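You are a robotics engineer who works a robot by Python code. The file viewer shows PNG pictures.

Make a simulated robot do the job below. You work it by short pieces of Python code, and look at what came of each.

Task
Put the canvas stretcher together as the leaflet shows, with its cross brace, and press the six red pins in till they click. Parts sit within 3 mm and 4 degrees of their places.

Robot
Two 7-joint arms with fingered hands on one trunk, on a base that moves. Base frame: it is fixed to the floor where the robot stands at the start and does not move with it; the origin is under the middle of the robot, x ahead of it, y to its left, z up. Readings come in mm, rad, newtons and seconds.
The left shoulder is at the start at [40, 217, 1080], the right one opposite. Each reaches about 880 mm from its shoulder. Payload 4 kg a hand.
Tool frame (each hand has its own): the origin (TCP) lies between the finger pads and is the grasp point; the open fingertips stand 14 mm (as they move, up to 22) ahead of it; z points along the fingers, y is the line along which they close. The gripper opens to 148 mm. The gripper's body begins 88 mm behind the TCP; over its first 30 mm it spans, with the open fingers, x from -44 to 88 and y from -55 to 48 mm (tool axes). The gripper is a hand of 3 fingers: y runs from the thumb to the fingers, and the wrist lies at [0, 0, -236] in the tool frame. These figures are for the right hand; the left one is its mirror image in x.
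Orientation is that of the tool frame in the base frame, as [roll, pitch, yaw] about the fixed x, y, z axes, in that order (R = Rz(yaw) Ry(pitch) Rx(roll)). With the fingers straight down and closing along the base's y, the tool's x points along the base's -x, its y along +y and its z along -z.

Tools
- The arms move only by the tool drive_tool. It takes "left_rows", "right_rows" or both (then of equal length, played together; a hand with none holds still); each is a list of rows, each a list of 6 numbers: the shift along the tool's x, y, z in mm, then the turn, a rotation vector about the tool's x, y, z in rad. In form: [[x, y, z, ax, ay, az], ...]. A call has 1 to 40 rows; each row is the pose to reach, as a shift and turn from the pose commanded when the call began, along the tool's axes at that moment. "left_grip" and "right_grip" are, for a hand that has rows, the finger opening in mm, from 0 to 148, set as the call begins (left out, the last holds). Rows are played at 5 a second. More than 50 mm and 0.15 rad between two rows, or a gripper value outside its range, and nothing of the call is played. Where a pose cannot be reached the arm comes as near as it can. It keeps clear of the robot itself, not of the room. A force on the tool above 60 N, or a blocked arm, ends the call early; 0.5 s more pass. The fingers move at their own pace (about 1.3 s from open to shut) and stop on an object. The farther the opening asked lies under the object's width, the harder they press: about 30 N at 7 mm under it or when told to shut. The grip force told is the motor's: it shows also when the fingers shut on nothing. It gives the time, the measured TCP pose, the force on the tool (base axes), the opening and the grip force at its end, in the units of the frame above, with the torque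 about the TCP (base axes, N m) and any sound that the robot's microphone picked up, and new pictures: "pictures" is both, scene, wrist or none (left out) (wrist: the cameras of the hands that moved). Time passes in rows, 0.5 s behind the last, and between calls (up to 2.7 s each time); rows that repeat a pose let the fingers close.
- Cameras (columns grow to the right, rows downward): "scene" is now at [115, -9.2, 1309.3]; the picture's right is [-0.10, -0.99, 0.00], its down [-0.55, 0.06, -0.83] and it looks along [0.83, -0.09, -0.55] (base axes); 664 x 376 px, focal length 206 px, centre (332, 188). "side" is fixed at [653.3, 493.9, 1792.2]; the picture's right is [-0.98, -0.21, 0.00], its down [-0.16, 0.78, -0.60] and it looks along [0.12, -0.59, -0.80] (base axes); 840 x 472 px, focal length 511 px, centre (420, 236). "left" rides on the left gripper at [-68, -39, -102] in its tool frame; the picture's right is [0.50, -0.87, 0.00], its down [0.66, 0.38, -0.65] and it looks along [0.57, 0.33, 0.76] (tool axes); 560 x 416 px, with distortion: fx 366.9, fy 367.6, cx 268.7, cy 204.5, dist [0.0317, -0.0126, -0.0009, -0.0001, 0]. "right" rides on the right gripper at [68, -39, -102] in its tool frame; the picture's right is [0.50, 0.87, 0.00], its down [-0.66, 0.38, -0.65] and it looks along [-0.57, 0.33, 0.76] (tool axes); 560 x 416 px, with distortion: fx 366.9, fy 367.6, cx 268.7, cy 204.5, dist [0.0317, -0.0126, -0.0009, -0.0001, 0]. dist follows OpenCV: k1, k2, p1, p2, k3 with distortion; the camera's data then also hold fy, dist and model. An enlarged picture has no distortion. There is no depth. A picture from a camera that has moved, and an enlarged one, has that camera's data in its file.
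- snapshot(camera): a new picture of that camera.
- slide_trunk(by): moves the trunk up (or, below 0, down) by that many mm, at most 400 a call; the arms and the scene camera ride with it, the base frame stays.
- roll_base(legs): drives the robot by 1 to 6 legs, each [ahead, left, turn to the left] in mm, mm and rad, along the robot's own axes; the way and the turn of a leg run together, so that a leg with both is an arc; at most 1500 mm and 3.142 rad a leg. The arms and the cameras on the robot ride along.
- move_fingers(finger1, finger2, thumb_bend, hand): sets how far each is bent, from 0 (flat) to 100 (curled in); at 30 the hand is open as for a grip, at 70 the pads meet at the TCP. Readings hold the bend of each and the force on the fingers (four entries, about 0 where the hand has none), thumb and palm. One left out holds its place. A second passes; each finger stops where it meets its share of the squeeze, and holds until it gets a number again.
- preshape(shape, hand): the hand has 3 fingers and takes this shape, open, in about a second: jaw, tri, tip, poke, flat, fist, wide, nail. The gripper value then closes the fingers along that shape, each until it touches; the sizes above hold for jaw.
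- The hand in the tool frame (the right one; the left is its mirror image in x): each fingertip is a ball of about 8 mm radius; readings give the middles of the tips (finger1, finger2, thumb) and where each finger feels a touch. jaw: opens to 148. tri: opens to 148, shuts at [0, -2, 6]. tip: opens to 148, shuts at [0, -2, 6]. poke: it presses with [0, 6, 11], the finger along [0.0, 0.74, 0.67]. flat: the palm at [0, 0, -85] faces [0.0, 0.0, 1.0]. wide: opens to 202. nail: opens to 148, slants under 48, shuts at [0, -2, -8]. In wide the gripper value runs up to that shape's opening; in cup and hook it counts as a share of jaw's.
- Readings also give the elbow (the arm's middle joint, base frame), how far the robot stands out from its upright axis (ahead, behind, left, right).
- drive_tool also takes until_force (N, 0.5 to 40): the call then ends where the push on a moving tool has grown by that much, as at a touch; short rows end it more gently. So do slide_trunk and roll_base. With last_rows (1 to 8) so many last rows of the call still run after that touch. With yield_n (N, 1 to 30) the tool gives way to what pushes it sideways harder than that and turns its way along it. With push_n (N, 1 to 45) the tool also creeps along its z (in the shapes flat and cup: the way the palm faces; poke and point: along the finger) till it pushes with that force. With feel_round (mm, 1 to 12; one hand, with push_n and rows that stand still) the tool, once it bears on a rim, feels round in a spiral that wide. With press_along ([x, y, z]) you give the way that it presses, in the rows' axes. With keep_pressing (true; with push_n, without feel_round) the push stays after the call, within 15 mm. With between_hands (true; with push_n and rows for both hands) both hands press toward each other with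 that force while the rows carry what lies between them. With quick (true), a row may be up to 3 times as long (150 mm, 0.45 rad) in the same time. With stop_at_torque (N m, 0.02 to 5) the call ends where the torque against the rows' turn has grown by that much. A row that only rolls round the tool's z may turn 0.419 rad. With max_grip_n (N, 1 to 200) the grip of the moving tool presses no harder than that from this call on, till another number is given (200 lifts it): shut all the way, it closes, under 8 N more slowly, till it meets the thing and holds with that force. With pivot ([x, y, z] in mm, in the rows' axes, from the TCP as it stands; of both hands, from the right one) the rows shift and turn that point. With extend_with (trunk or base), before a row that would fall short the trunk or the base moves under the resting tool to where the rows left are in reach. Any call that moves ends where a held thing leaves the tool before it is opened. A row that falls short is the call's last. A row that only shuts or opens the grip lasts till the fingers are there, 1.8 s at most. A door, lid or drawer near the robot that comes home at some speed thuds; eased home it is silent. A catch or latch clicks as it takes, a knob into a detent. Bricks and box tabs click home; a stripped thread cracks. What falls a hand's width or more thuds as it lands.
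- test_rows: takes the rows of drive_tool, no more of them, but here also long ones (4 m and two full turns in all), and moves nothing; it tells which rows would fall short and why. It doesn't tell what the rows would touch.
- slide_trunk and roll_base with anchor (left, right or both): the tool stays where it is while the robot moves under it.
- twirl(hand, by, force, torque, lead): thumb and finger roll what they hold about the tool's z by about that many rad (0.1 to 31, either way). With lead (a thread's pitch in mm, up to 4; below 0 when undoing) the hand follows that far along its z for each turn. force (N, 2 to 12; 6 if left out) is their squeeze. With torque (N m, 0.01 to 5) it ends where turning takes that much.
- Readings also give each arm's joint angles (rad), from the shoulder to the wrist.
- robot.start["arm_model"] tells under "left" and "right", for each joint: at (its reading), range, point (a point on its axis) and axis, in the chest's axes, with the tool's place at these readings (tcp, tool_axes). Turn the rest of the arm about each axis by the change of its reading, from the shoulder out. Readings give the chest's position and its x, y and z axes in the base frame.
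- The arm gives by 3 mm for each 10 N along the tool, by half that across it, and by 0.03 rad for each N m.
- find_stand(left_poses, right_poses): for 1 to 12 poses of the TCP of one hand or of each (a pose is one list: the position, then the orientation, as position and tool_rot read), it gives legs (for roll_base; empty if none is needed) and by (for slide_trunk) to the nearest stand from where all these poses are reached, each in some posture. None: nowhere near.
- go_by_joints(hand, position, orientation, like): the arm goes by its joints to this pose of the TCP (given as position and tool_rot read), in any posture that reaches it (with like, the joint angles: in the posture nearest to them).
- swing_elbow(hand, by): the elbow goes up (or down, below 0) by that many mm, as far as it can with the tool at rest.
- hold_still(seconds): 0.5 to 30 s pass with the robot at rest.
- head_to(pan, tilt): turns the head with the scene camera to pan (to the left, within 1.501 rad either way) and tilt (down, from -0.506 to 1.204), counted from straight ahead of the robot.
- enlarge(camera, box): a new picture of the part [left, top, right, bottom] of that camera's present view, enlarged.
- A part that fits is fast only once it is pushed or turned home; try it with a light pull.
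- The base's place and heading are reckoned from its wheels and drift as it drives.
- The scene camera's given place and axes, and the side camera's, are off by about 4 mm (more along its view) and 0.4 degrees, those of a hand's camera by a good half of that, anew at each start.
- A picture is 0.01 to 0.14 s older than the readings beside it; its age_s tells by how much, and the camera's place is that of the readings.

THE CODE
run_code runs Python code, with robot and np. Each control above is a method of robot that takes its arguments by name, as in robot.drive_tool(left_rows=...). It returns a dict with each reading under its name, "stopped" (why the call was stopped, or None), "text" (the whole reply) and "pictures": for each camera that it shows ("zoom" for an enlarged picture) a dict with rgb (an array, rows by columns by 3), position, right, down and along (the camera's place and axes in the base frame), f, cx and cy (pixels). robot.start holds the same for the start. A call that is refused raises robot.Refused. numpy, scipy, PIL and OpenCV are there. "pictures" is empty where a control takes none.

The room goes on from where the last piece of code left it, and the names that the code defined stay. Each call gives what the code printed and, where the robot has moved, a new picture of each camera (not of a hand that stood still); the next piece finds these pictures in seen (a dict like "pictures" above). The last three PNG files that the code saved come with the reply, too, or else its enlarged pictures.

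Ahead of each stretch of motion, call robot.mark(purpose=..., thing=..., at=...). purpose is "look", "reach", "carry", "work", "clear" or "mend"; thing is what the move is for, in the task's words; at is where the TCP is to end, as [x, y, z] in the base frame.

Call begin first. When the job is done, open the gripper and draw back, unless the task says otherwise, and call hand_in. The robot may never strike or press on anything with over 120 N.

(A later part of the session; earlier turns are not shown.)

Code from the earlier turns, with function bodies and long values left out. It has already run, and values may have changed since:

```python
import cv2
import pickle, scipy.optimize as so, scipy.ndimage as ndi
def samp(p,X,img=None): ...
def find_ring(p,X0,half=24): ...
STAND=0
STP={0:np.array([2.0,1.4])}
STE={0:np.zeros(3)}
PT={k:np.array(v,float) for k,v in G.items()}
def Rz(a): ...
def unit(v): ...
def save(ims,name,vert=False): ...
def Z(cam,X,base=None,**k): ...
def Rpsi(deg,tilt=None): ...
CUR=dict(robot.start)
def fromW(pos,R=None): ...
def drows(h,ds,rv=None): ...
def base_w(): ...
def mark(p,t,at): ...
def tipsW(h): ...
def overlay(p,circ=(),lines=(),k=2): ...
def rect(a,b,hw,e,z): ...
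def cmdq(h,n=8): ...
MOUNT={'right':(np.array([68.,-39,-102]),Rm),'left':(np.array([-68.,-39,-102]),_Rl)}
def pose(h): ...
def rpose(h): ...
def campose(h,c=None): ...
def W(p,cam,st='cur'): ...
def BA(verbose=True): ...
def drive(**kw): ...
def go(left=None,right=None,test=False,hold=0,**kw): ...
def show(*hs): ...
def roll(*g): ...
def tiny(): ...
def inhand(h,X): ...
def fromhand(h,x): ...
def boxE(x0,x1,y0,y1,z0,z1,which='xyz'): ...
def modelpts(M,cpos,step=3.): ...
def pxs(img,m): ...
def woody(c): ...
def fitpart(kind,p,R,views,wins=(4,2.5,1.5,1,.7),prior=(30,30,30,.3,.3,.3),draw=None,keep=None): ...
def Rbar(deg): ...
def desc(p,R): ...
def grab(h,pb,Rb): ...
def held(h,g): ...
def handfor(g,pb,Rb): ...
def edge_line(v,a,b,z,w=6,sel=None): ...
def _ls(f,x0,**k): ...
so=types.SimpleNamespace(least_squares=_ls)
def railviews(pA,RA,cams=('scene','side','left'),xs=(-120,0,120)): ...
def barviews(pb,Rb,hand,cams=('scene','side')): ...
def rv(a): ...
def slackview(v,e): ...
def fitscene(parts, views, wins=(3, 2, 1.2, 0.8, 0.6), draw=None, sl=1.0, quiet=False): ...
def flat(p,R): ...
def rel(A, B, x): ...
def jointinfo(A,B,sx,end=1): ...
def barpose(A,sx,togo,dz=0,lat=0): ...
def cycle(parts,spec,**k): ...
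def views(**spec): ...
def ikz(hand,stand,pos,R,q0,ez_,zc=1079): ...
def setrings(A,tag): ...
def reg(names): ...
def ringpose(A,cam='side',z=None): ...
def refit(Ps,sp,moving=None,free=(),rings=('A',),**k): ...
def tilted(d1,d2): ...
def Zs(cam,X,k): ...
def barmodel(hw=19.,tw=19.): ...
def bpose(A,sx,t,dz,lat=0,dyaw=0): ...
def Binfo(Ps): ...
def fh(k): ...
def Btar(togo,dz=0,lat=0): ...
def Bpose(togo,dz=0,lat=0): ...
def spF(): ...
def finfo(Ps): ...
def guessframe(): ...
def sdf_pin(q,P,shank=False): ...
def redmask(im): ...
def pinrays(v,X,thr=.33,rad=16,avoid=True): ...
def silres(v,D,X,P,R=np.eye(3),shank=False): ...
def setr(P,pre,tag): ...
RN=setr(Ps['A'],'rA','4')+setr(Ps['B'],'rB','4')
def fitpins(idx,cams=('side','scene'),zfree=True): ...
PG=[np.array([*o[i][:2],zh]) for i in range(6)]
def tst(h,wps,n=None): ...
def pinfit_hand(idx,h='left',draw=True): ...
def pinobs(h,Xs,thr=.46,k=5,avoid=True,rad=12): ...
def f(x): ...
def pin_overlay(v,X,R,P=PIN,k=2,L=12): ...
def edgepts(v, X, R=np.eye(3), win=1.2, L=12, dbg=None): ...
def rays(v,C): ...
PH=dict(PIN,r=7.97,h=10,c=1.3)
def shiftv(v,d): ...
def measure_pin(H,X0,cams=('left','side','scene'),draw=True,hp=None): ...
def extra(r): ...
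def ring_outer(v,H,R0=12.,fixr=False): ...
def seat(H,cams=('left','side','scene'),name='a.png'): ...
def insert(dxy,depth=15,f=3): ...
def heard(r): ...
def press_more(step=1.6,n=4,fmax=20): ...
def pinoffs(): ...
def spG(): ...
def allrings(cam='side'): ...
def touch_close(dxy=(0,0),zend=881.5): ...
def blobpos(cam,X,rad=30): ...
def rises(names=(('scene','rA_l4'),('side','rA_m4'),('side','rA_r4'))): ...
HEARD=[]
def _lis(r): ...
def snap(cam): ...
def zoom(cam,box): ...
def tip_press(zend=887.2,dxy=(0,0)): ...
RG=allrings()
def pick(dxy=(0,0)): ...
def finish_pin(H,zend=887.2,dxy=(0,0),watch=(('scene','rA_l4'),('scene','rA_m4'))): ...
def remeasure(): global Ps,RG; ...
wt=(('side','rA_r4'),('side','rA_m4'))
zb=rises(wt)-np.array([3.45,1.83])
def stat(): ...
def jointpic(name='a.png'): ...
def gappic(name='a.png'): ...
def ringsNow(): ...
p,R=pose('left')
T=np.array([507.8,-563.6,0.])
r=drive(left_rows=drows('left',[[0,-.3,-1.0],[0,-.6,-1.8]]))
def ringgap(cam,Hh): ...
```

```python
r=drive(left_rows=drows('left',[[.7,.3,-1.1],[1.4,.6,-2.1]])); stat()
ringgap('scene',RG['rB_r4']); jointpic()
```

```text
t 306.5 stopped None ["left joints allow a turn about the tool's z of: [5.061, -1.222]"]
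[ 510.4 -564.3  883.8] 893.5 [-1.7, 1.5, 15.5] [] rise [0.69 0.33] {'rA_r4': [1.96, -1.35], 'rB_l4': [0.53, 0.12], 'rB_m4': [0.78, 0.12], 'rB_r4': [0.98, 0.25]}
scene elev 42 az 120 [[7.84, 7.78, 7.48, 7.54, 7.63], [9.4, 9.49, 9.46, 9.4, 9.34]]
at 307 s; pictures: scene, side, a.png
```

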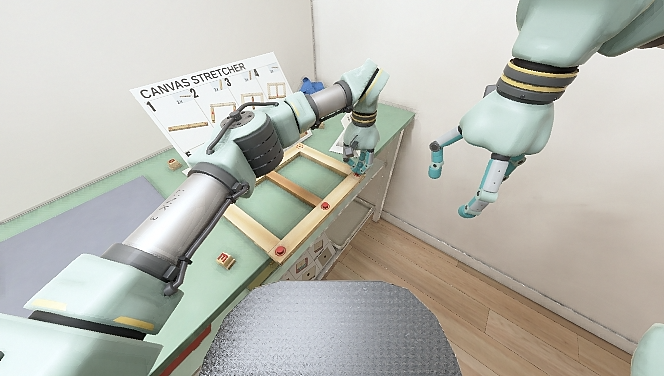

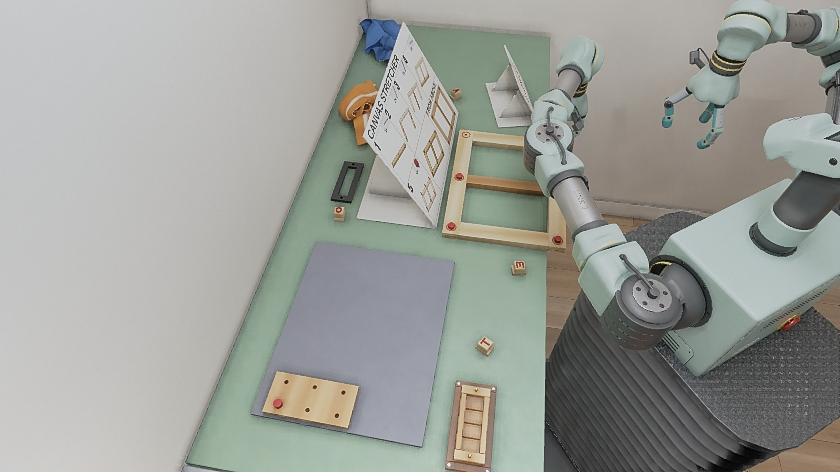

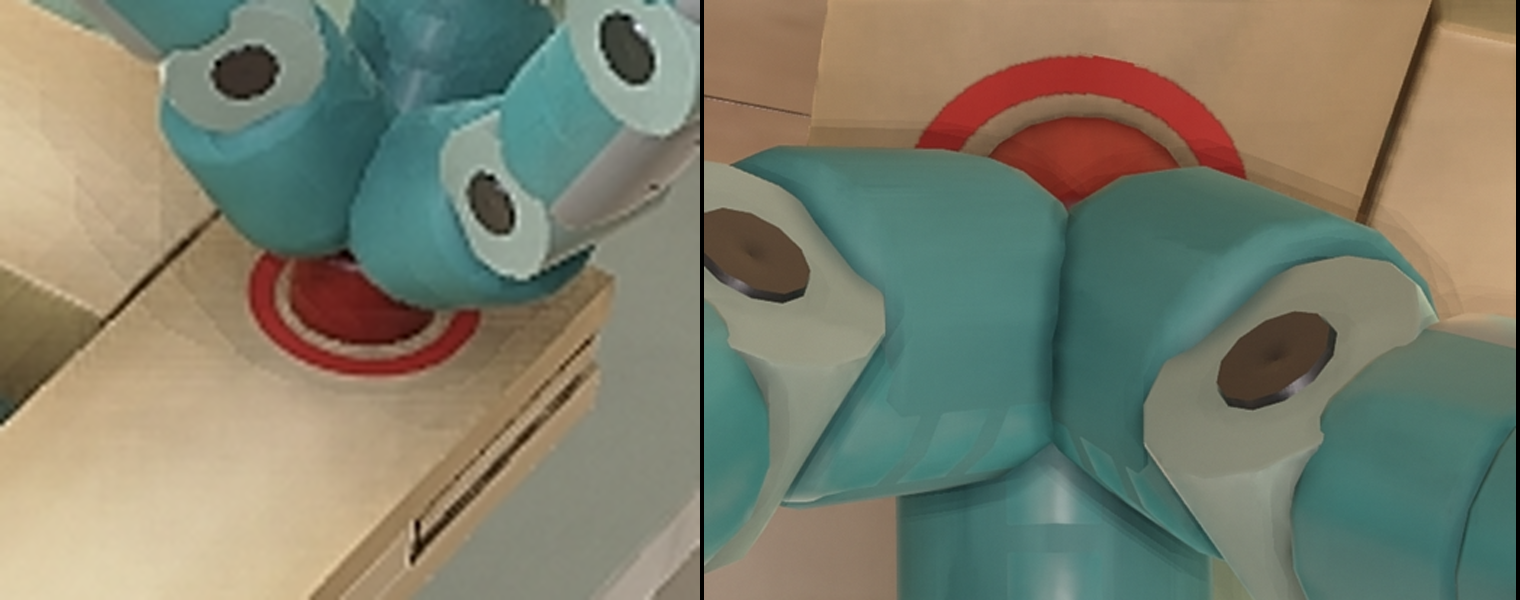

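```python
left_pins=[4]
fp=fitpins(left_pins,cams=('side',),zfree=False); print({i:fp[i]-PG[i] for i in fp})
i=4; G=fp[i]+[-1.0,.4,0]; p,R=pose('left')
mark('reach','red pin',G+[0,0,15])
r=go(left=[(p+[-1.2,.8,8],None,3.5),(p+[-1.5,1,17],None,7),(p+[8,18,38],None,20),((680,-220,938),Rpsi(230),46),((865,75,940),Rpsi(238),46),(G+[-10,-14,52],Rpsi(240),40),(G+[0,0,40],Rpsi(240),16),(G+[0,0,34],Rpsi(240),8)])
show('left'); po=pinoffs()
remeasure()
for n in ('rB_r4','rB_m4','rB_l4','rA_l4','rA_m4'): ringgap('side',RG[n])
_=seat(RG['rB_r4'],cams=('side','scene'))
vs=[Z('side',PT[n]+d,k=6) for n,d in (('rA_m4',[-60,-70,0]),('rB_m4',[40,-70,0]))]
save([v['rgb'] for v in vs],'b.png')
```

```text
{4: array([-0.07, -0.06,  0.  ])}
t 314.4 stopped None ["left joints allow a turn about the tool's z of: [3.316, -2.618]"]
left [970.73 236.37 904.22] psi 240.00 tilt [ 0. -0.] | read-cmd [-0.67  0.96  0.98] [ 3.11 -1.8  -3.87] F [0.2, 0.1, 0.3] T [0.02, -0.05, 0.02] gap 0.2 19.9 
   tips [[-5.7, 3.5, 5.9], [5.1, 4.1, 6.5], [-0.1, -4.9, 6.5]] ff [0.1, 0.0, 0.0, 0.1, 0.0, 0.1] q [1.511, 1.576, -1.213, 0.869, -2.578, 2.251, 0.387]
4 [-1.37 -1.81] rel TCP [-0.3  -2.15] 0.09517305411249469
{'rA_l4': array([-0.51,  0.2 ,  0.  ]), 'rA_m4': array([-0.24,  0.12,  0.  ]), 'rA_r4': array([-0.01,  0.22,  0.  ]), 'rB_l4': array([0.  , 0.27, 0.  ]), 'rB_m4': array([0.02, 0.27, 0.  ]), 'rB_r4': array([0.02, 0.19, 0.  ])}
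  L front: along -0.16  to go -0.18  tenon above slot -0.18 (tip -0.17)
  M front: along -0.52  to go -0.41  tenon above slot -0.21 (tip -0.19)
  R front: along 0.24  to go 0.02  tenon above slot 0.12 (tip 0.13)
  B in A [  0.9  241.35  -0.21] yaw -0.06
  joint: along rail 0.32  to go 0.16  height -0.29 | square err -0.10 deg, roll -0.05, pitch 0.01
  joint: along rail -0.00  to go 0.57  height -0.44 | square err -0.09 deg, roll -0.06, pitch -0.01
  joint: along rail 0.89  to go 0.30  height -0.07 | square err -0.06 deg, roll -0.24, pitch 0.02
side elev 41 az 82 [[8.14, 8.23, 8.23, 8.02, 7.9], [9.34, 9.43, 9.37, 9.28, 9.4]]
side elev 45 az 80 [[8.08, 8.2, 8.2, 8.26, 8.08], [9.34, 9.34, 9.28, 9.37, 9.31]]
side elev 51 az 78 [[8.11, 8.2, 8.23, 8.2, 8.02], [9.31, 9.31, 9.28, 9.16, 9.31]]
side elev 52 az 97 [[8.11, 8.2, 8.11, 8.05, 7.99], [9.34, 9.34, 9.34, 9.31, 9.28]]
side elev 46 az 96 [[8.2, 8.29, 8.47, 8.26, 8.14], [9.37, 9.43, 9.52, 9.43, 9.43]]
side ring [0.   0.03 0.  ] r 11.80 e 0.08 n 70 head above rail -0.62 122
scene ring [ 0.15 -0.03  0.  ] r 11.74 e 0.12 n 69 head above rail -0.49 123
at 314 s; pictures: scene, left, side, a.png, b.png
```

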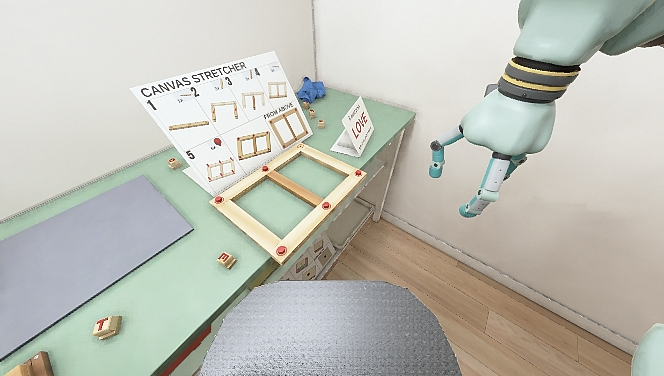

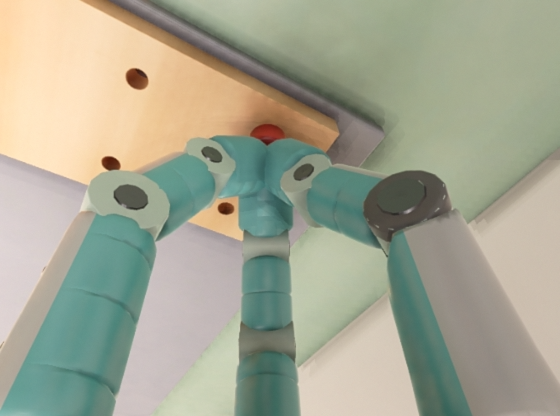

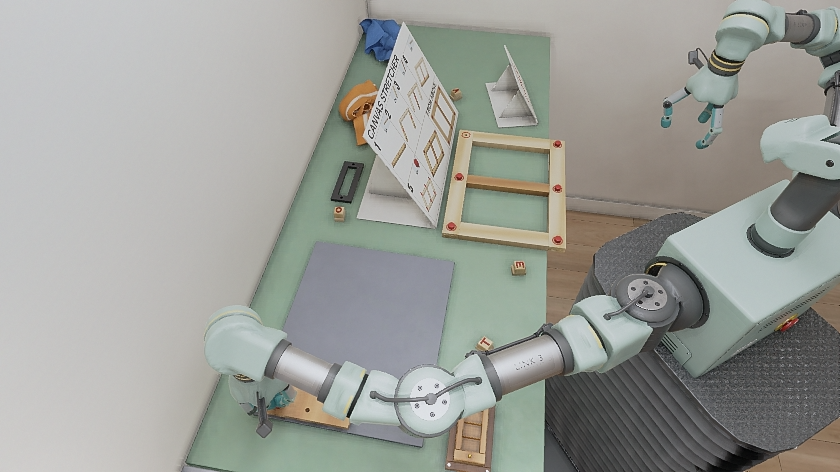

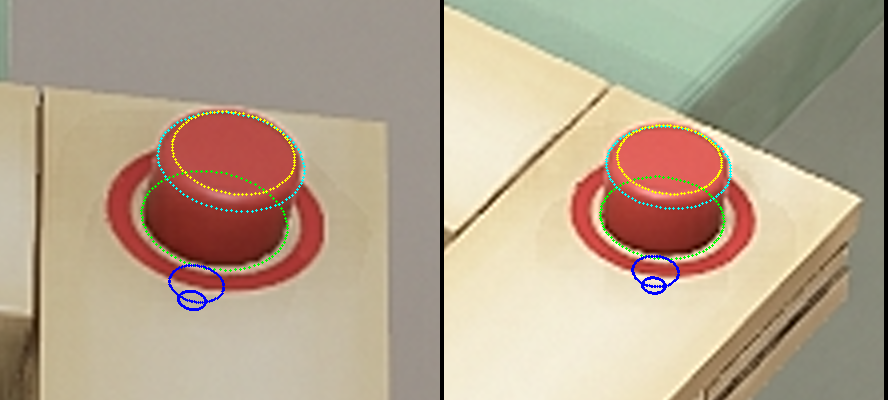

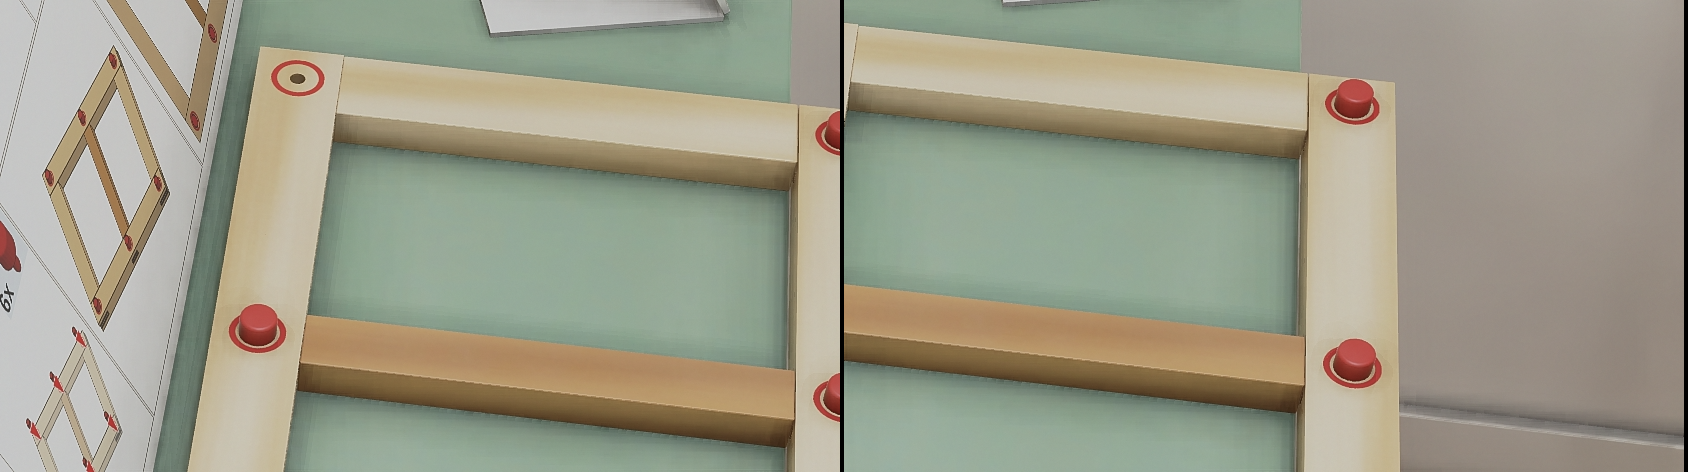

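```python
ok=pick((.4,-.9)); print(ok)
v=Z('left',PG[i]+[0,0,5],k=4); save([v['rgb']],'a.png')
```

```text
t 317.7 stopped stopped in row 11 (left hand): the force on the tool changed by as much as was asked; the commanded pose now lies on the row's line, as far along as the tool got ["left joints allow a turn about the tool's z of: [3.316, -2.443]", "stopped in row 11 (left hand): the force on the tool changed by as much as was asked; the commanded pose now lies on the row's line, as far along as the tool got"]
left [971.54 235.85 885.16] psi 239.89 tilt [ 1.25 -0.89] | read-cmd [0.75 0.32 0.04] [ 2.27  0.45 -2.  ] F [0.1, 0.4, -0.3] T [-0.02, 0.02, -0.01] gap 29.2 0.0 
   tips [[-19.3, 11.5, 5.6], [20.1, 12.0, 6.4], [-0.3, -22.5, 6.0]] ff [0.0, 0.1, 0.0, 0.0, 0.0, 0.0] q [1.457, 1.583, -1.25, 0.878, -2.447, 2.143, 0.466]
4 [-2.16 -0.16] rel TCP [-1.9   0.01] 0.2772874945412601
shift [-0.54  0.43]
t 318.7 stopped None ["left joints allow a turn about the tool's z of: [3.491, -2.443]"]
left [971.   236.28 884.96] psi 239.89 tilt [ 1.25 -0.89] | read-cmd [-0.4  -0.64  1.34] [ 3.   -2.29 -1.99] F [0.6, -0.1, 2.7] T [-0.01, 0.01, 0.0] gap 7.9 6.1 
   tips [[-12.8, 8.2, 6.7], [13.0, 7.5, 7.2], [0.8, -12.6, 6.7]] ff [1.3, 2.9, 0.0, 0.0, 3.1, 0.1] q [1.456, 1.59, -1.251, 0.888, -2.442, 2.14, 0.473]
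[[-6.9, 6.0, 5.7], [8.7, 6.8, 11.1], [-0.5, -9.3, 9.9]]
True
at 319 s; pictures: scene, left, side, a.png
```

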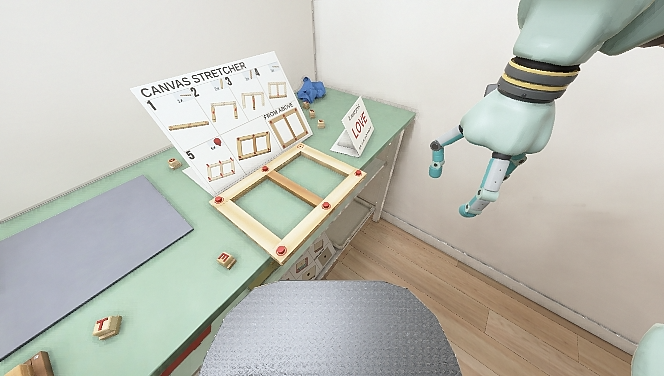

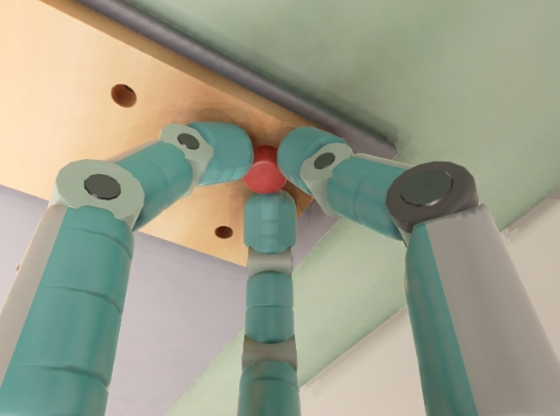

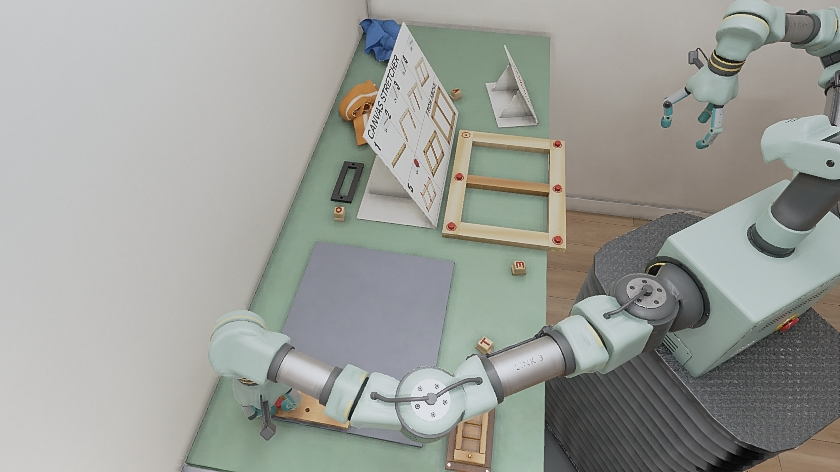

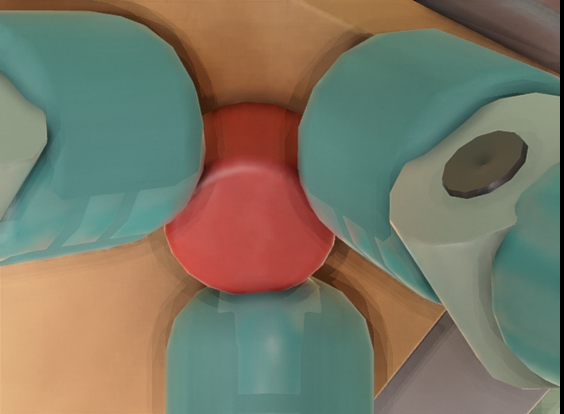

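```python
r=drive(left_rows=drows('left',[[0,0,.7]]*2),left_grip=0,max_grip_n=6.5)
show('left'); print(CUR['left_touch'])
v=Z('left',PG[i]+[0,0,5],k=4); save([v['rgb']],'a.png')
```

```text
t 319.3 stopped None ["left joints allow a turn about the tool's z of: [3.316, -2.443]"]
left [971.   236.28 885.66] psi 239.89 tilt [ 1.25 -0.89] | read-cmd [-0.61  0.06  0.94] [ 2.27  0.45 -2.  ] F [-0.2, 0.2, -0.1] T [-0.03, -0.01, -0.01] gap 11.3 6.7 
   tips [[-14.3, 7.8, 5.4], [12.3, 6.5, 6.0], [-0.4, -10.8, 6.8]] ff [5.7, 5.9, 0.0, 0.0, 6.3, 0.0] q [1.456, 1.588, -1.251, 0.887, -2.442, 2.142, 0.471]
[[-6.1, 6.7, 5.6], [6.6, 5.5, 6.5], [0.7, -5.8, 6.4]]
at 319 s; pictures: scene, left, side, a.png
```

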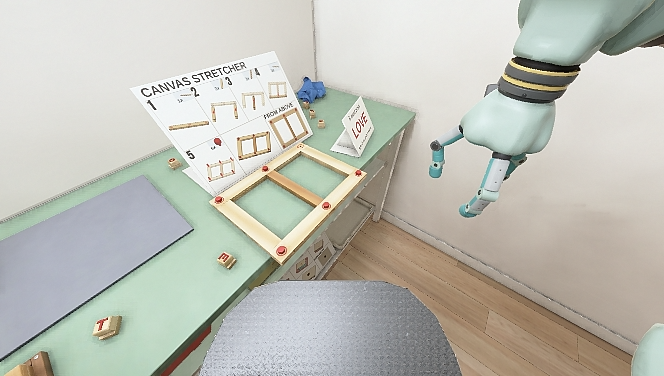

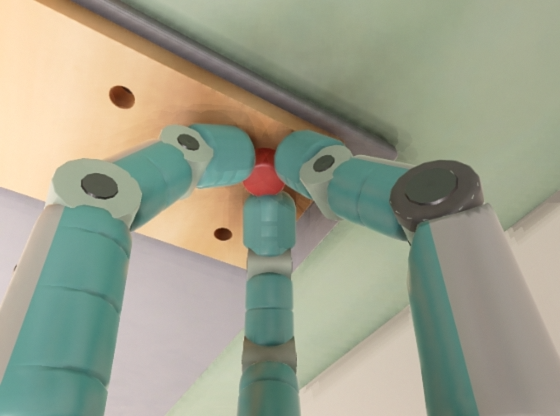

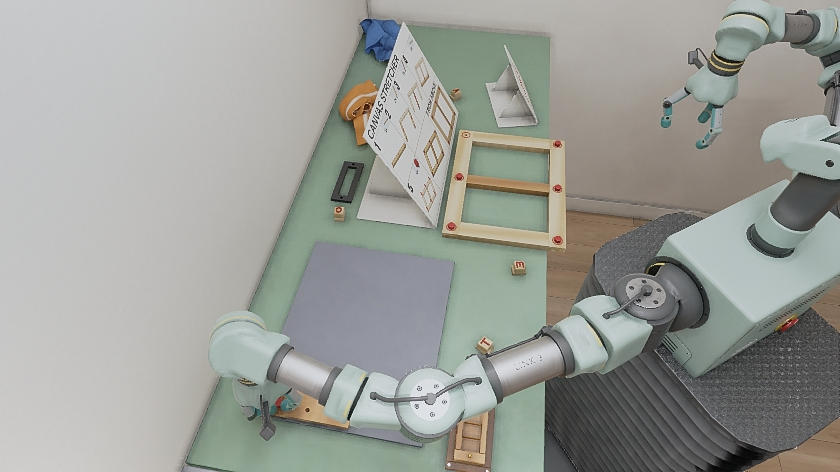

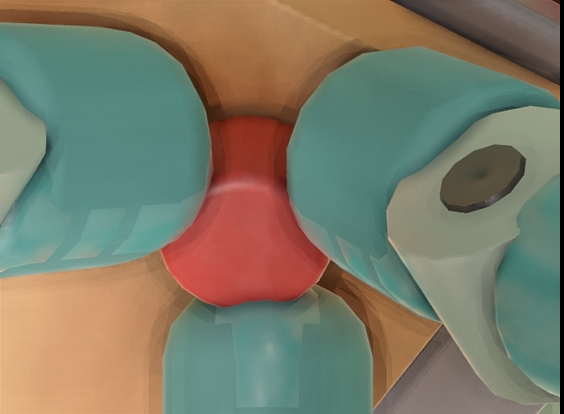

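```python
H=RG['rA_r4']; p,R=pose('left')
mark('carry','red pin',H+[0,0,15])
wp=[(p+[0,0,17],None,7),(p+[-7,-8,40],Rpsi(240),18),((850,70,942),Rpsi(240),44),((752,-110,940),Rpsi(240),46),((732,-280,938),Rpsi(240),44),((734,-392,934),Rpsi(240),36)]
r=go(left=wp)
show('left'); print(CUR['left_touch'],CUR['left_elbow'])
if not r['stopped'] and min(np.array(CUR['left_finger forces'])[[0,1,4]])>2:
    bx,by,ba=base_w(); r=roll((bx+5,by-152,np.degrees(ba)))
    show('left'); print(CUR['left_touch'],CUR['left_elbow'])
```

```text
t 325.5 stopped None ["left joints allow a turn about the tool's z of: [5.061, -1.396]"]
left [ 734. -392.  934.] psi 240.00 tilt [ 0. -0.] | read-cmd [ 0.99  1.02 -3.  ] [-0.48 -2.03  4.13] F [-0.3, 0.3, 0.0] T [-0.01, -0.04, 0.0] gap 12.1 6.5 
   tips [[-11.9, 7.1, 4.9], [12.3, 6.5, 6.0], [-0.1, -10.9, 5.2]] ff [5.5, 6.5, 0.1, 0.0, 5.1, 0.0] q [1.655, 0.52, -1.388, 1.288, -2.388, 2.271, 1.885]
[[-7.2, 6.3, 5.7], [8.2, 5.3, 4.9], [0.7, -4.0, 5.9]] [738.8, -125.5, 1103.2]
t 327.9 stopped None []
base [219.9, -224.2, -0.902] chest [220.9, -226.6, 1070.4]
left [ 740.99 -549.09  931.62] psi 240.01 tilt [1.39 0.43] | read-cmd [0.48 0.61 1.28] [ 1.45  1.46 -1.03] F [-1.3, 0.0, 0.5] T [-0.01, -0.01, 0.02] gap 11.7 6.5 
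   tips [[-11.7, 7.2, 4.7], [12.3, 6.5, 6.0], [-0.1, -10.9, 5.2]] ff [5.5, 6.3, 0.0, 0.0, 5.0, 0.0] q [1.656, 0.52, -1.389, 1.285, -2.388, 2.269, 1.881]
[[-6.3, 6.2, 4.4], [7.5, 4.8, 5.4], [0.2, -4.6, 5.9]] [736.5, -281.2, 1105.7]
at 328 s; pictures: scene, right, left, side
```

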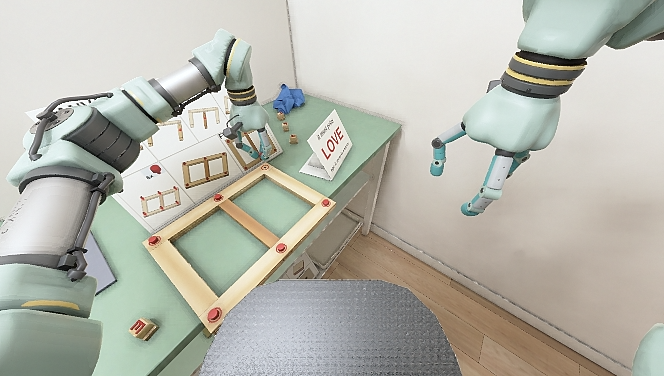

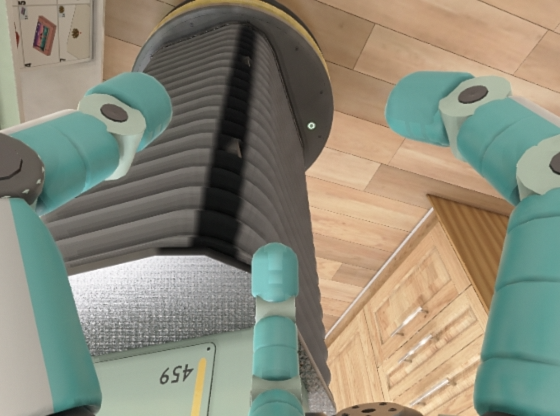

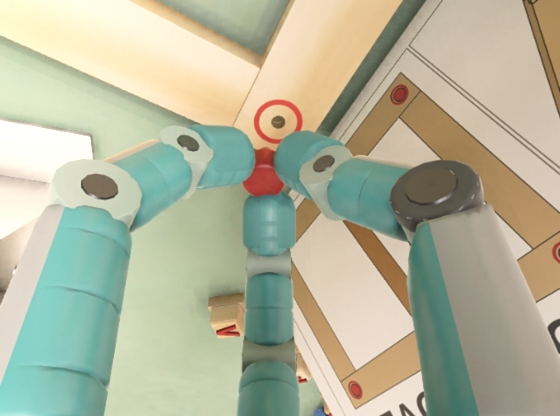

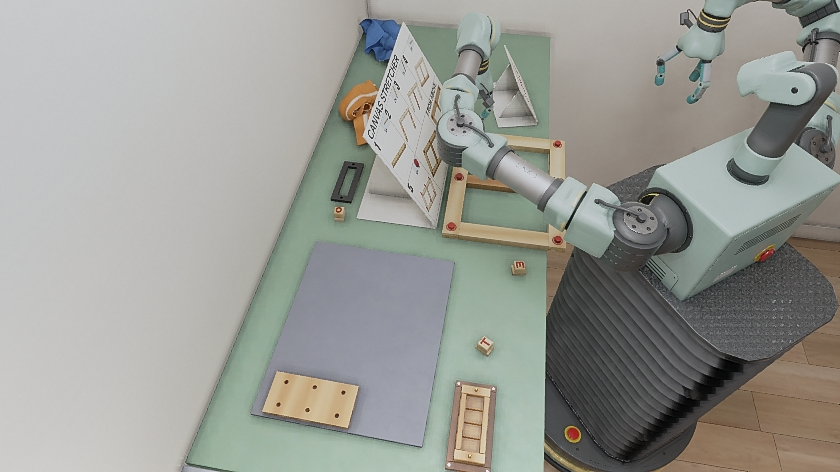

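```python
for it in range(2):
    b=snap('scene'); A_=[];B_=[]
    for n in RN:
        v=Z('scene',RG[n],b,k=6); rr=find_ring(v,RG[n],half=20) if n=='rA_r4' else ring_outer(v,RG[n],R0=11.85)
        if rr is not None: print(n,rr[0]-RG[n],np.round(rr[1:3],2))
        if rr is not None and rr[2]<.2 and abs(rr[1]-(10.66 if n=='rA_r4' else 11.82))<.3: A_.append(fromW(rr[0])); B_.append(RG[n]+[.2,0,0])
    A_=np.array(A_);B_=np.array(B_); oo=np.array([*STP[STAND],0])
    if len(A_)>=3:
        s=so.least_squares(lambda e:((A_-oo)@Rz(e[2]*1e-3).T+oo+[e[0],e[1],0]-B_)[:,:2].ravel(),STE[STAND]*[1,1,1e3],loss='soft_l1',f_scale=.3); print(STE[STAND],s.x,s.fun); STE[STAND]=s.x*[1,1,1e-3]
show('left')
vr=Z('left',H,k=6); print(find_ring(vr,H,half=14),H); save([cv2.resize(vr['rgb'],None,fx=2,fy=2,interpolation=cv2.INTER_CUBIC)],'a.png')
```

```text
rA_l4 [ 0.85 -2.18  0.  ] [11.9   0.08]
rA_m4 [ 0.7  -2.14  0.  ] [11.82  0.1 ]
rA_r4 [ 0.47 -2.23  0.  ] [10.64  0.03]
rB_l4 [ 0.64 -2.03  0.  ] [11.95  0.06]
rB_m4 [ 0.53 -2.07  0.  ] [11.89  0.06]
rB_r4 [ 0.39 -2.    0.  ] [11.8   0.09]
[-9.45 -0.69  0.02] [-9.99  1.08 20.36] [ 0.12  0.02  0.1   0.07  0.01 -0.02 -0.09 -0.03 -0.06 -0.06 -0.07  0.01]
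rA_l4 [0.26 0.03 0.  ] [11.91  0.08]
rA_m4 [0.32 0.02 0.  ] [11.84  0.11]
rA_r4 [ 0.17 -0.03  0.  ] [10.64  0.02]
rB_l4 [ 0.13 -0.02  0.  ] [11.95  0.05]
rB_m4 [ 0.14 -0.05  0.  ] [11.9   0.07]
rB_r4 [0.16 0.08 0.  ] [11.79  0.09]
[-9.99  1.08  0.02] [-9.99  1.06 20.4 ] [ 0.06  0.03  0.13  0.03 -0.02 -0.03 -0.07 -0.03 -0.05 -0.06 -0.03  0.07]
left [ 740.73 -546.89  931.62] psi 240.06 tilt [1.39 0.44] | read-cmd [0.48 0.61 1.28] [ 1.44  1.46 -1.03] F [-1.3, 0.0, 0.5] T [-0.01, -0.01, 0.02] gap 11.7 6.5 
   tips [[-11.7, 7.2, 4.7], [12.3, 6.5, 6.0], [-0.1, -10.9, 5.2]] ff [5.5, 6.3, 0.0, 0.0, 5.0, 0.0] q [1.656, 0.52, -1.389, 1.285, -2.388, 2.269, 1.881]
(array([ 748.56, -552.83,  868.93]), np.float64(10.721616448835695), np.float64(0.015192154924202228), 95) [ 749.75 -551.6   868.93]
at 328 s; pictures: a.png
```

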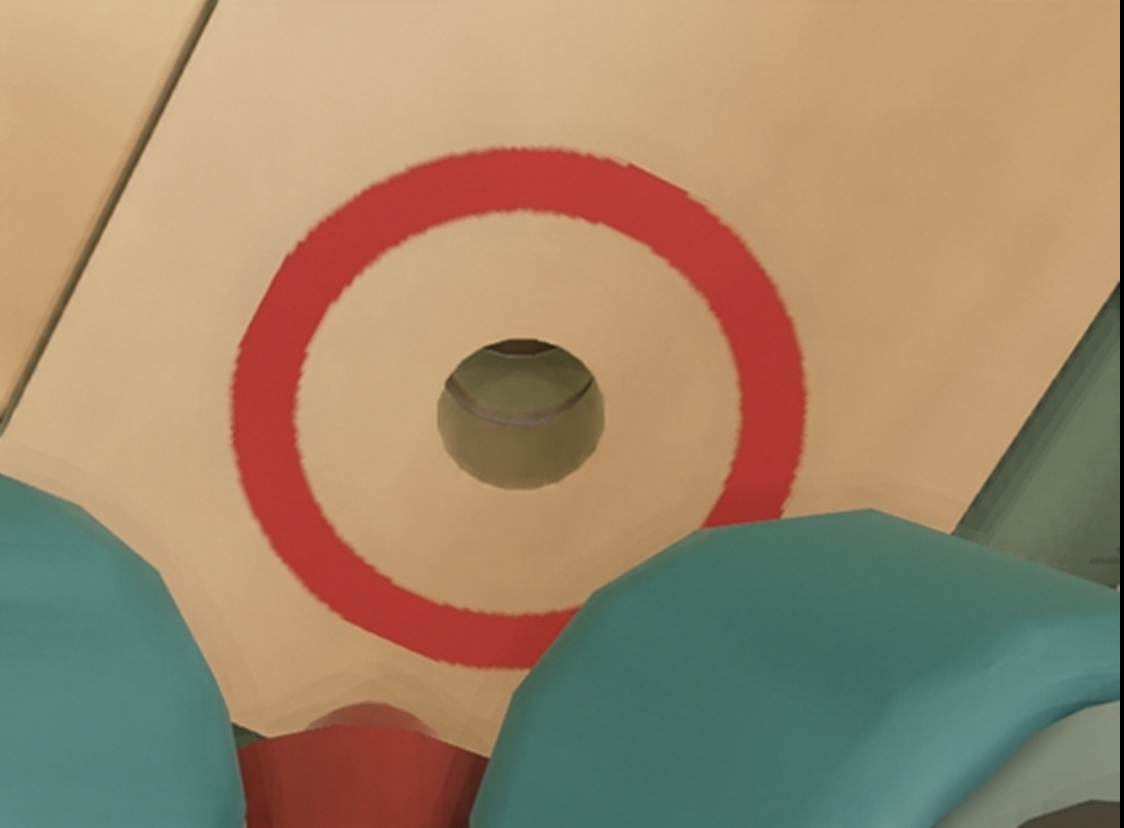

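```python
p,R=pose('left'); X0=p+[-1.5,-1.2,-14.5]; vp=Z('left',X0+[0,0,3],k=6)
for w in (2,1,.6):
    E=edgepts(vp,X0,win=w); s=so.least_squares(lambda x:silres(vp,rays(vp,E),X0+[*x,0],PH),np.zeros(2)+.01,loss='soft_l1',f_scale=.08,diff_step=1e-2); X0=X0+[*s.x,0]
off=X0-p; print(off,len(E))
rc=find_ring(vr,H,half=14)[0]; T=np.array([*(rc-off)[:2],H[2]]); print(T-H)
r=go(left=[(T+[-1.5,1,48],Rpsi(240),12),(T+[0,0,36],Rpsi(240),9),(T+[0,0,29.5],Rpsi(240),5)])
show('left')
X1,VV=measure_pin(H,H+[0,0,15],cams=('left','scene'))
v=Z('left',H,k=6); save([v['rgb']],'b.png')
```

```text
[ -1.32  -2.78 -14.5 ] 38
[0.12 1.55 0.  ]
t 329.4 stopped None ["left joints allow a turn about the tool's z of: [5.061, -1.396]"]
left [ 749.88 -550.05  898.43] psi 240.00 tilt [ 0. -0.] | read-cmd [-0.38 -0.46 -1.03] [ 1.88  0.07 -0.  ] F [0.3, -0.8, 0.4] T [0.02, 0.0, -0.01] gap 11.7 6.6 
   tips [[-11.7, 7.2, 4.7], [12.3, 6.5, 6.0], [-0.1, -10.9, 5.2]] ff [5.6, 6.2, 0.0, 0.0, 5.1, 0.1] q [1.592, 0.518, -1.381, 1.26, -2.398, 2.204, 1.892]
left ring (array([ 748.59, -552.  ,  868.93]), np.float64(10.68063217649016), np.float64(0.016486552878708594), 41) hole (array([ 748.42, -551.64,  868.93]), np.float64(3.3044707499481816), np.float64(0.09328636102620536), 72)
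scene ring (array([ 750.  , -551.56,  868.93]), np.float64(10.639146636587563), np.float64(0.02699677634759201), 78) hole None
('left', 'scene') [32, 27] [ 0.16 -1.22 14.59] 0.17614187594874067
('left', 'scene') [32, 27] [ 0.16 -1.22 14.59] 0.17614187594874067
at 329 s; pictures: scene, left, side, a.png, b.png
```

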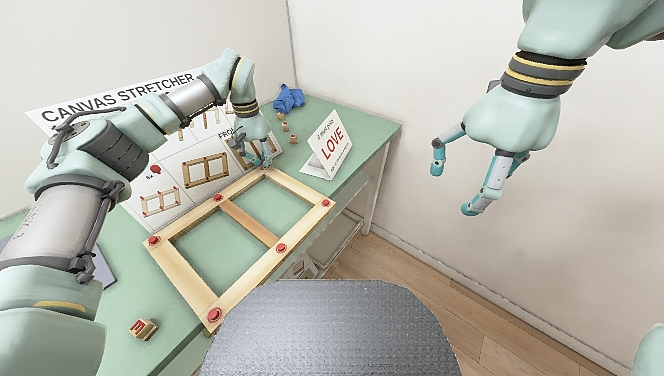

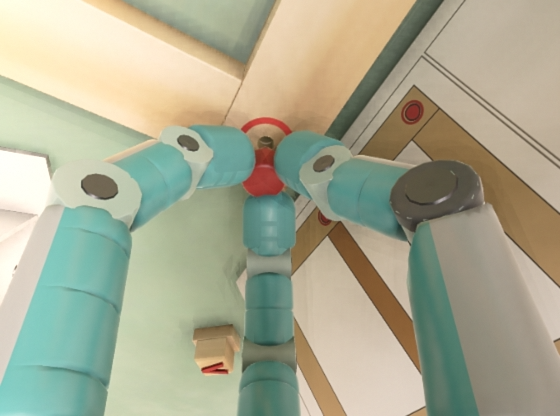

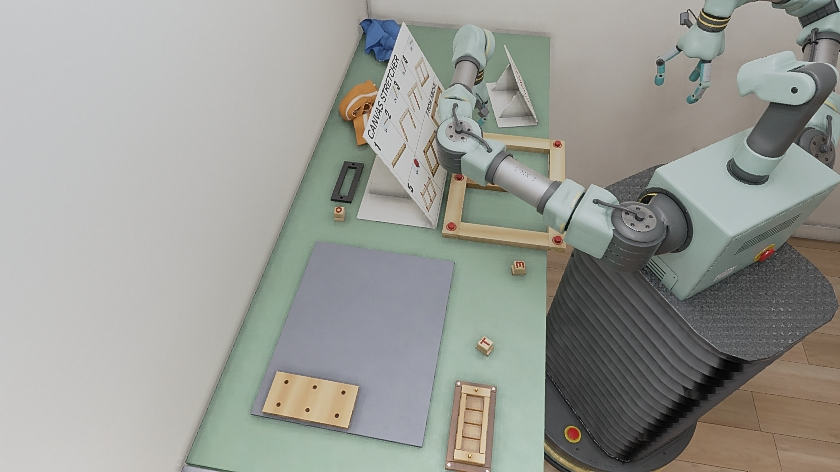

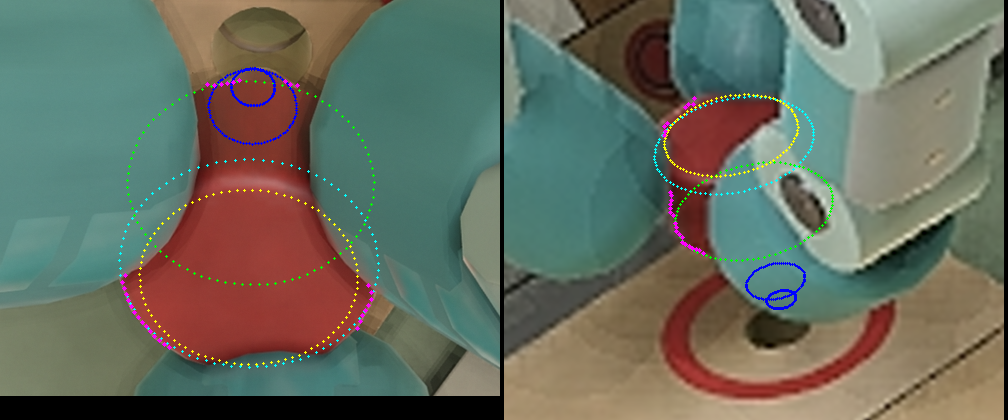

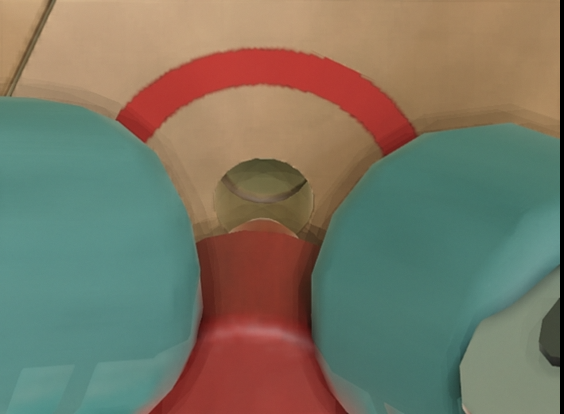

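```python
zs=[.8,2.2,3.6,5,6.4,7.8,9.2,10.6,12,13.4,14.8,16.2,17.6,18.8]
r=drive(left_rows=drows('left',[[-.2,.75,-z] for z in zs]),until_force=7)
show('left'); print(CUR['left_touch'])
a,b=ringsNow()
v=Z('left',H+[0,0,4],k=4); v3=Z('scene',H,k=6); save([v['rgb'],v3['rgb']],'a.png')
```

```text
t 332.7 stopped stopped in row 14 (left hand): the force on the tool changed by as much as was asked; the commanded pose now lies on the row's line, as far along as the tool got ["left joints allow a turn about the tool's z of: [5.061, -1.396]", "stopped in row 14 (left hand): the force on the tool changed by as much as was asked; the commanded pose now lies on the row's line, as far along as the tool got"]
left [ 749.76 -549.31  885.63] psi 240.01 tilt [-0.73 -0.  ] | read-cmd [0.21 0.02 0.97] [ 1.88 -0.66 -0.18] F [-0.1, -0.7, 1.2] T [-0.03, 0.0, 0.02] gap 11.3 6.7 
   tips [[-11.7, 7.2, 4.7], [12.3, 6.5, 6.0], [-0.5, -10.7, 5.4]] ff [5.9, 7.4, 0.1, 0.1, 4.7, 0.0] q [1.567, 0.524, -1.375, 1.276, -2.402, 2.187, 1.908]
[[-7.1, 6.0, 4.8], [8.5, 4.6, 6.0], [-0.1, -5.7, 6.7]]
  scene {'rA_l4': [0.34, 0.83], 'rA_m4': [0.15, 0.82], 'rB_l4': [0.16, 0.14], 'rB_m4': [0.16, 0.07], 'rB_r4': [0.17, 0.1]} 
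  side {'rA_l4': [-0.07, 0.62], 'rA_m4': [-0.25, 0.64], 'rB_l4': [-0.01, 0.0], 'rB_r4': [-0.09, 0.02]}
at 333 s; pictures: scene, left, side, a.png
```

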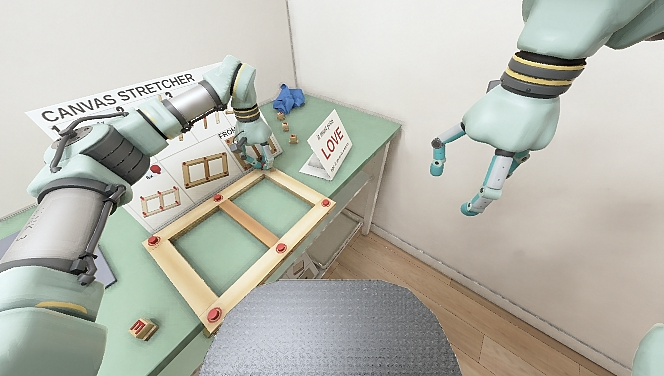

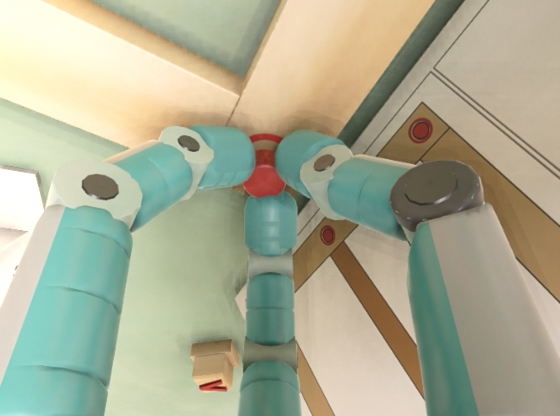

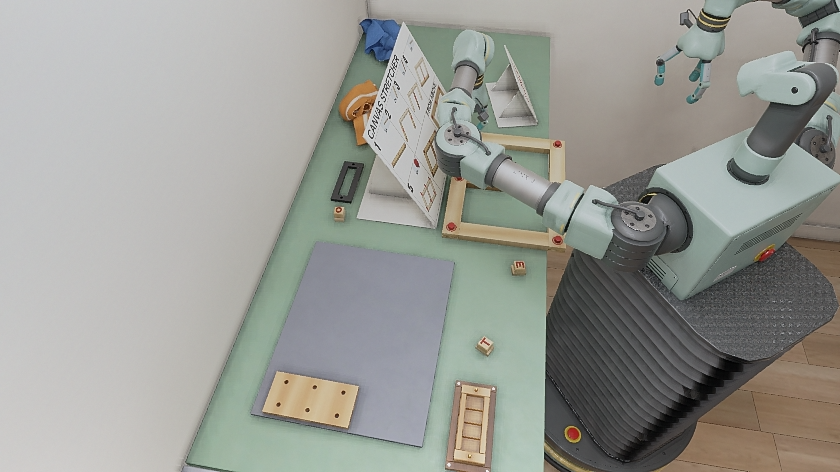

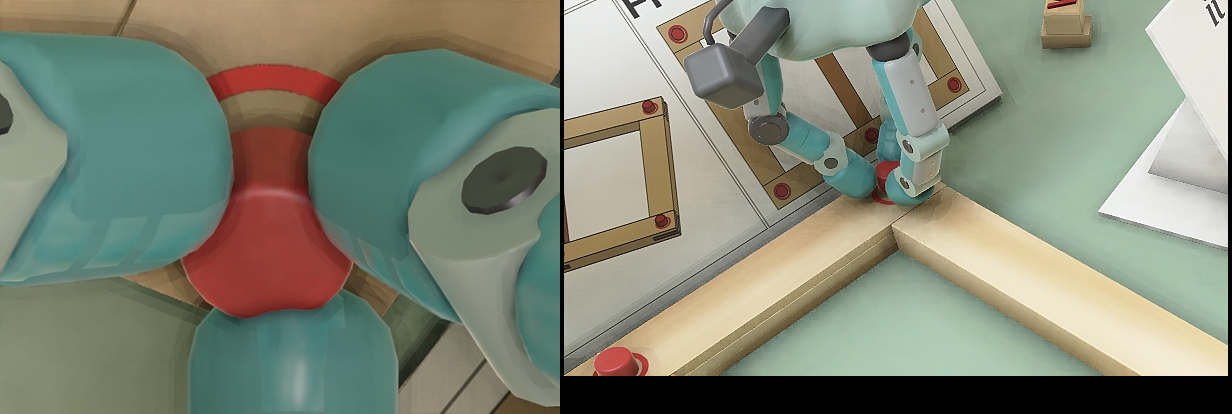

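```python
mark('work','red pin',H+[0,0,23])
got=finish_pin(H,zend=886.2,dxy=(-.3,-1.0),watch=(('scene','rB_m4'),('scene','rA_m4')))
a,b=ringsNow()
ringgap('scene',H); ringgap('left',H)
v=Z('left',H+[0,0,4],k=4); v3=Z('scene',H,k=6); save([v['rgb'],v3['rgb']],'a.png')
```

```text
t 334.6 stopped None ["left joints allow a turn about the tool's z of: [5.061, -1.396]"]
t 336.4 stopped None ["left joints allow a turn about the tool's z of: [5.061, -1.396]", 'heard: snap']
[ 749.46 -550.31  886.2 ] 892.0 [-0.5, 0.7, 10.8] ['heard: snap'] rise [ 0.26 -0.03]
  scene {'rA_l4': [0.29, 0.79], 'rA_m4': [0.03, 0.85], 'rA_r4': [-0.17, 0.71], 'rB_l4': [0.14, 0.11], 'rB_m4': [0.16, 0.04], 'rB_r4': [0.12, 0.08]} 
  side {'rA_l4': [-0.06, 0.66], 'rA_m4': [-0.23, 0.76], 'rB_l4': [-0.01, 0.0], 'rB_r4': [-0.09, 0.01]}
scene elev 38 az 153 [[8.17, 8.65, 8.23, 8.32, 4.72], [9.34, 9.31, 9.43, 9.43, 10.24]]
Traceback (most recent call last):
  File "code160", line 4, in <module>
    ringgap('scene',H); ringgap('left',H)
                        ~~~~~~~^^^^^^^^^^
  File "code151", line 2, in ringgap
    v=Z(cam,Hh+[0,0,2],k=6 if cam not in MOUNT else 5); rr=ring_outer(v,Hh,R0=11.9); C=rr[0]
                                                                                       ~~^^^
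TypeError: 'NoneType' object is not subscriptable
at 336 s; pictures: scene, left, side, 2579_zoom.png, 2581_zoom.png, 2583_zoom.png
```

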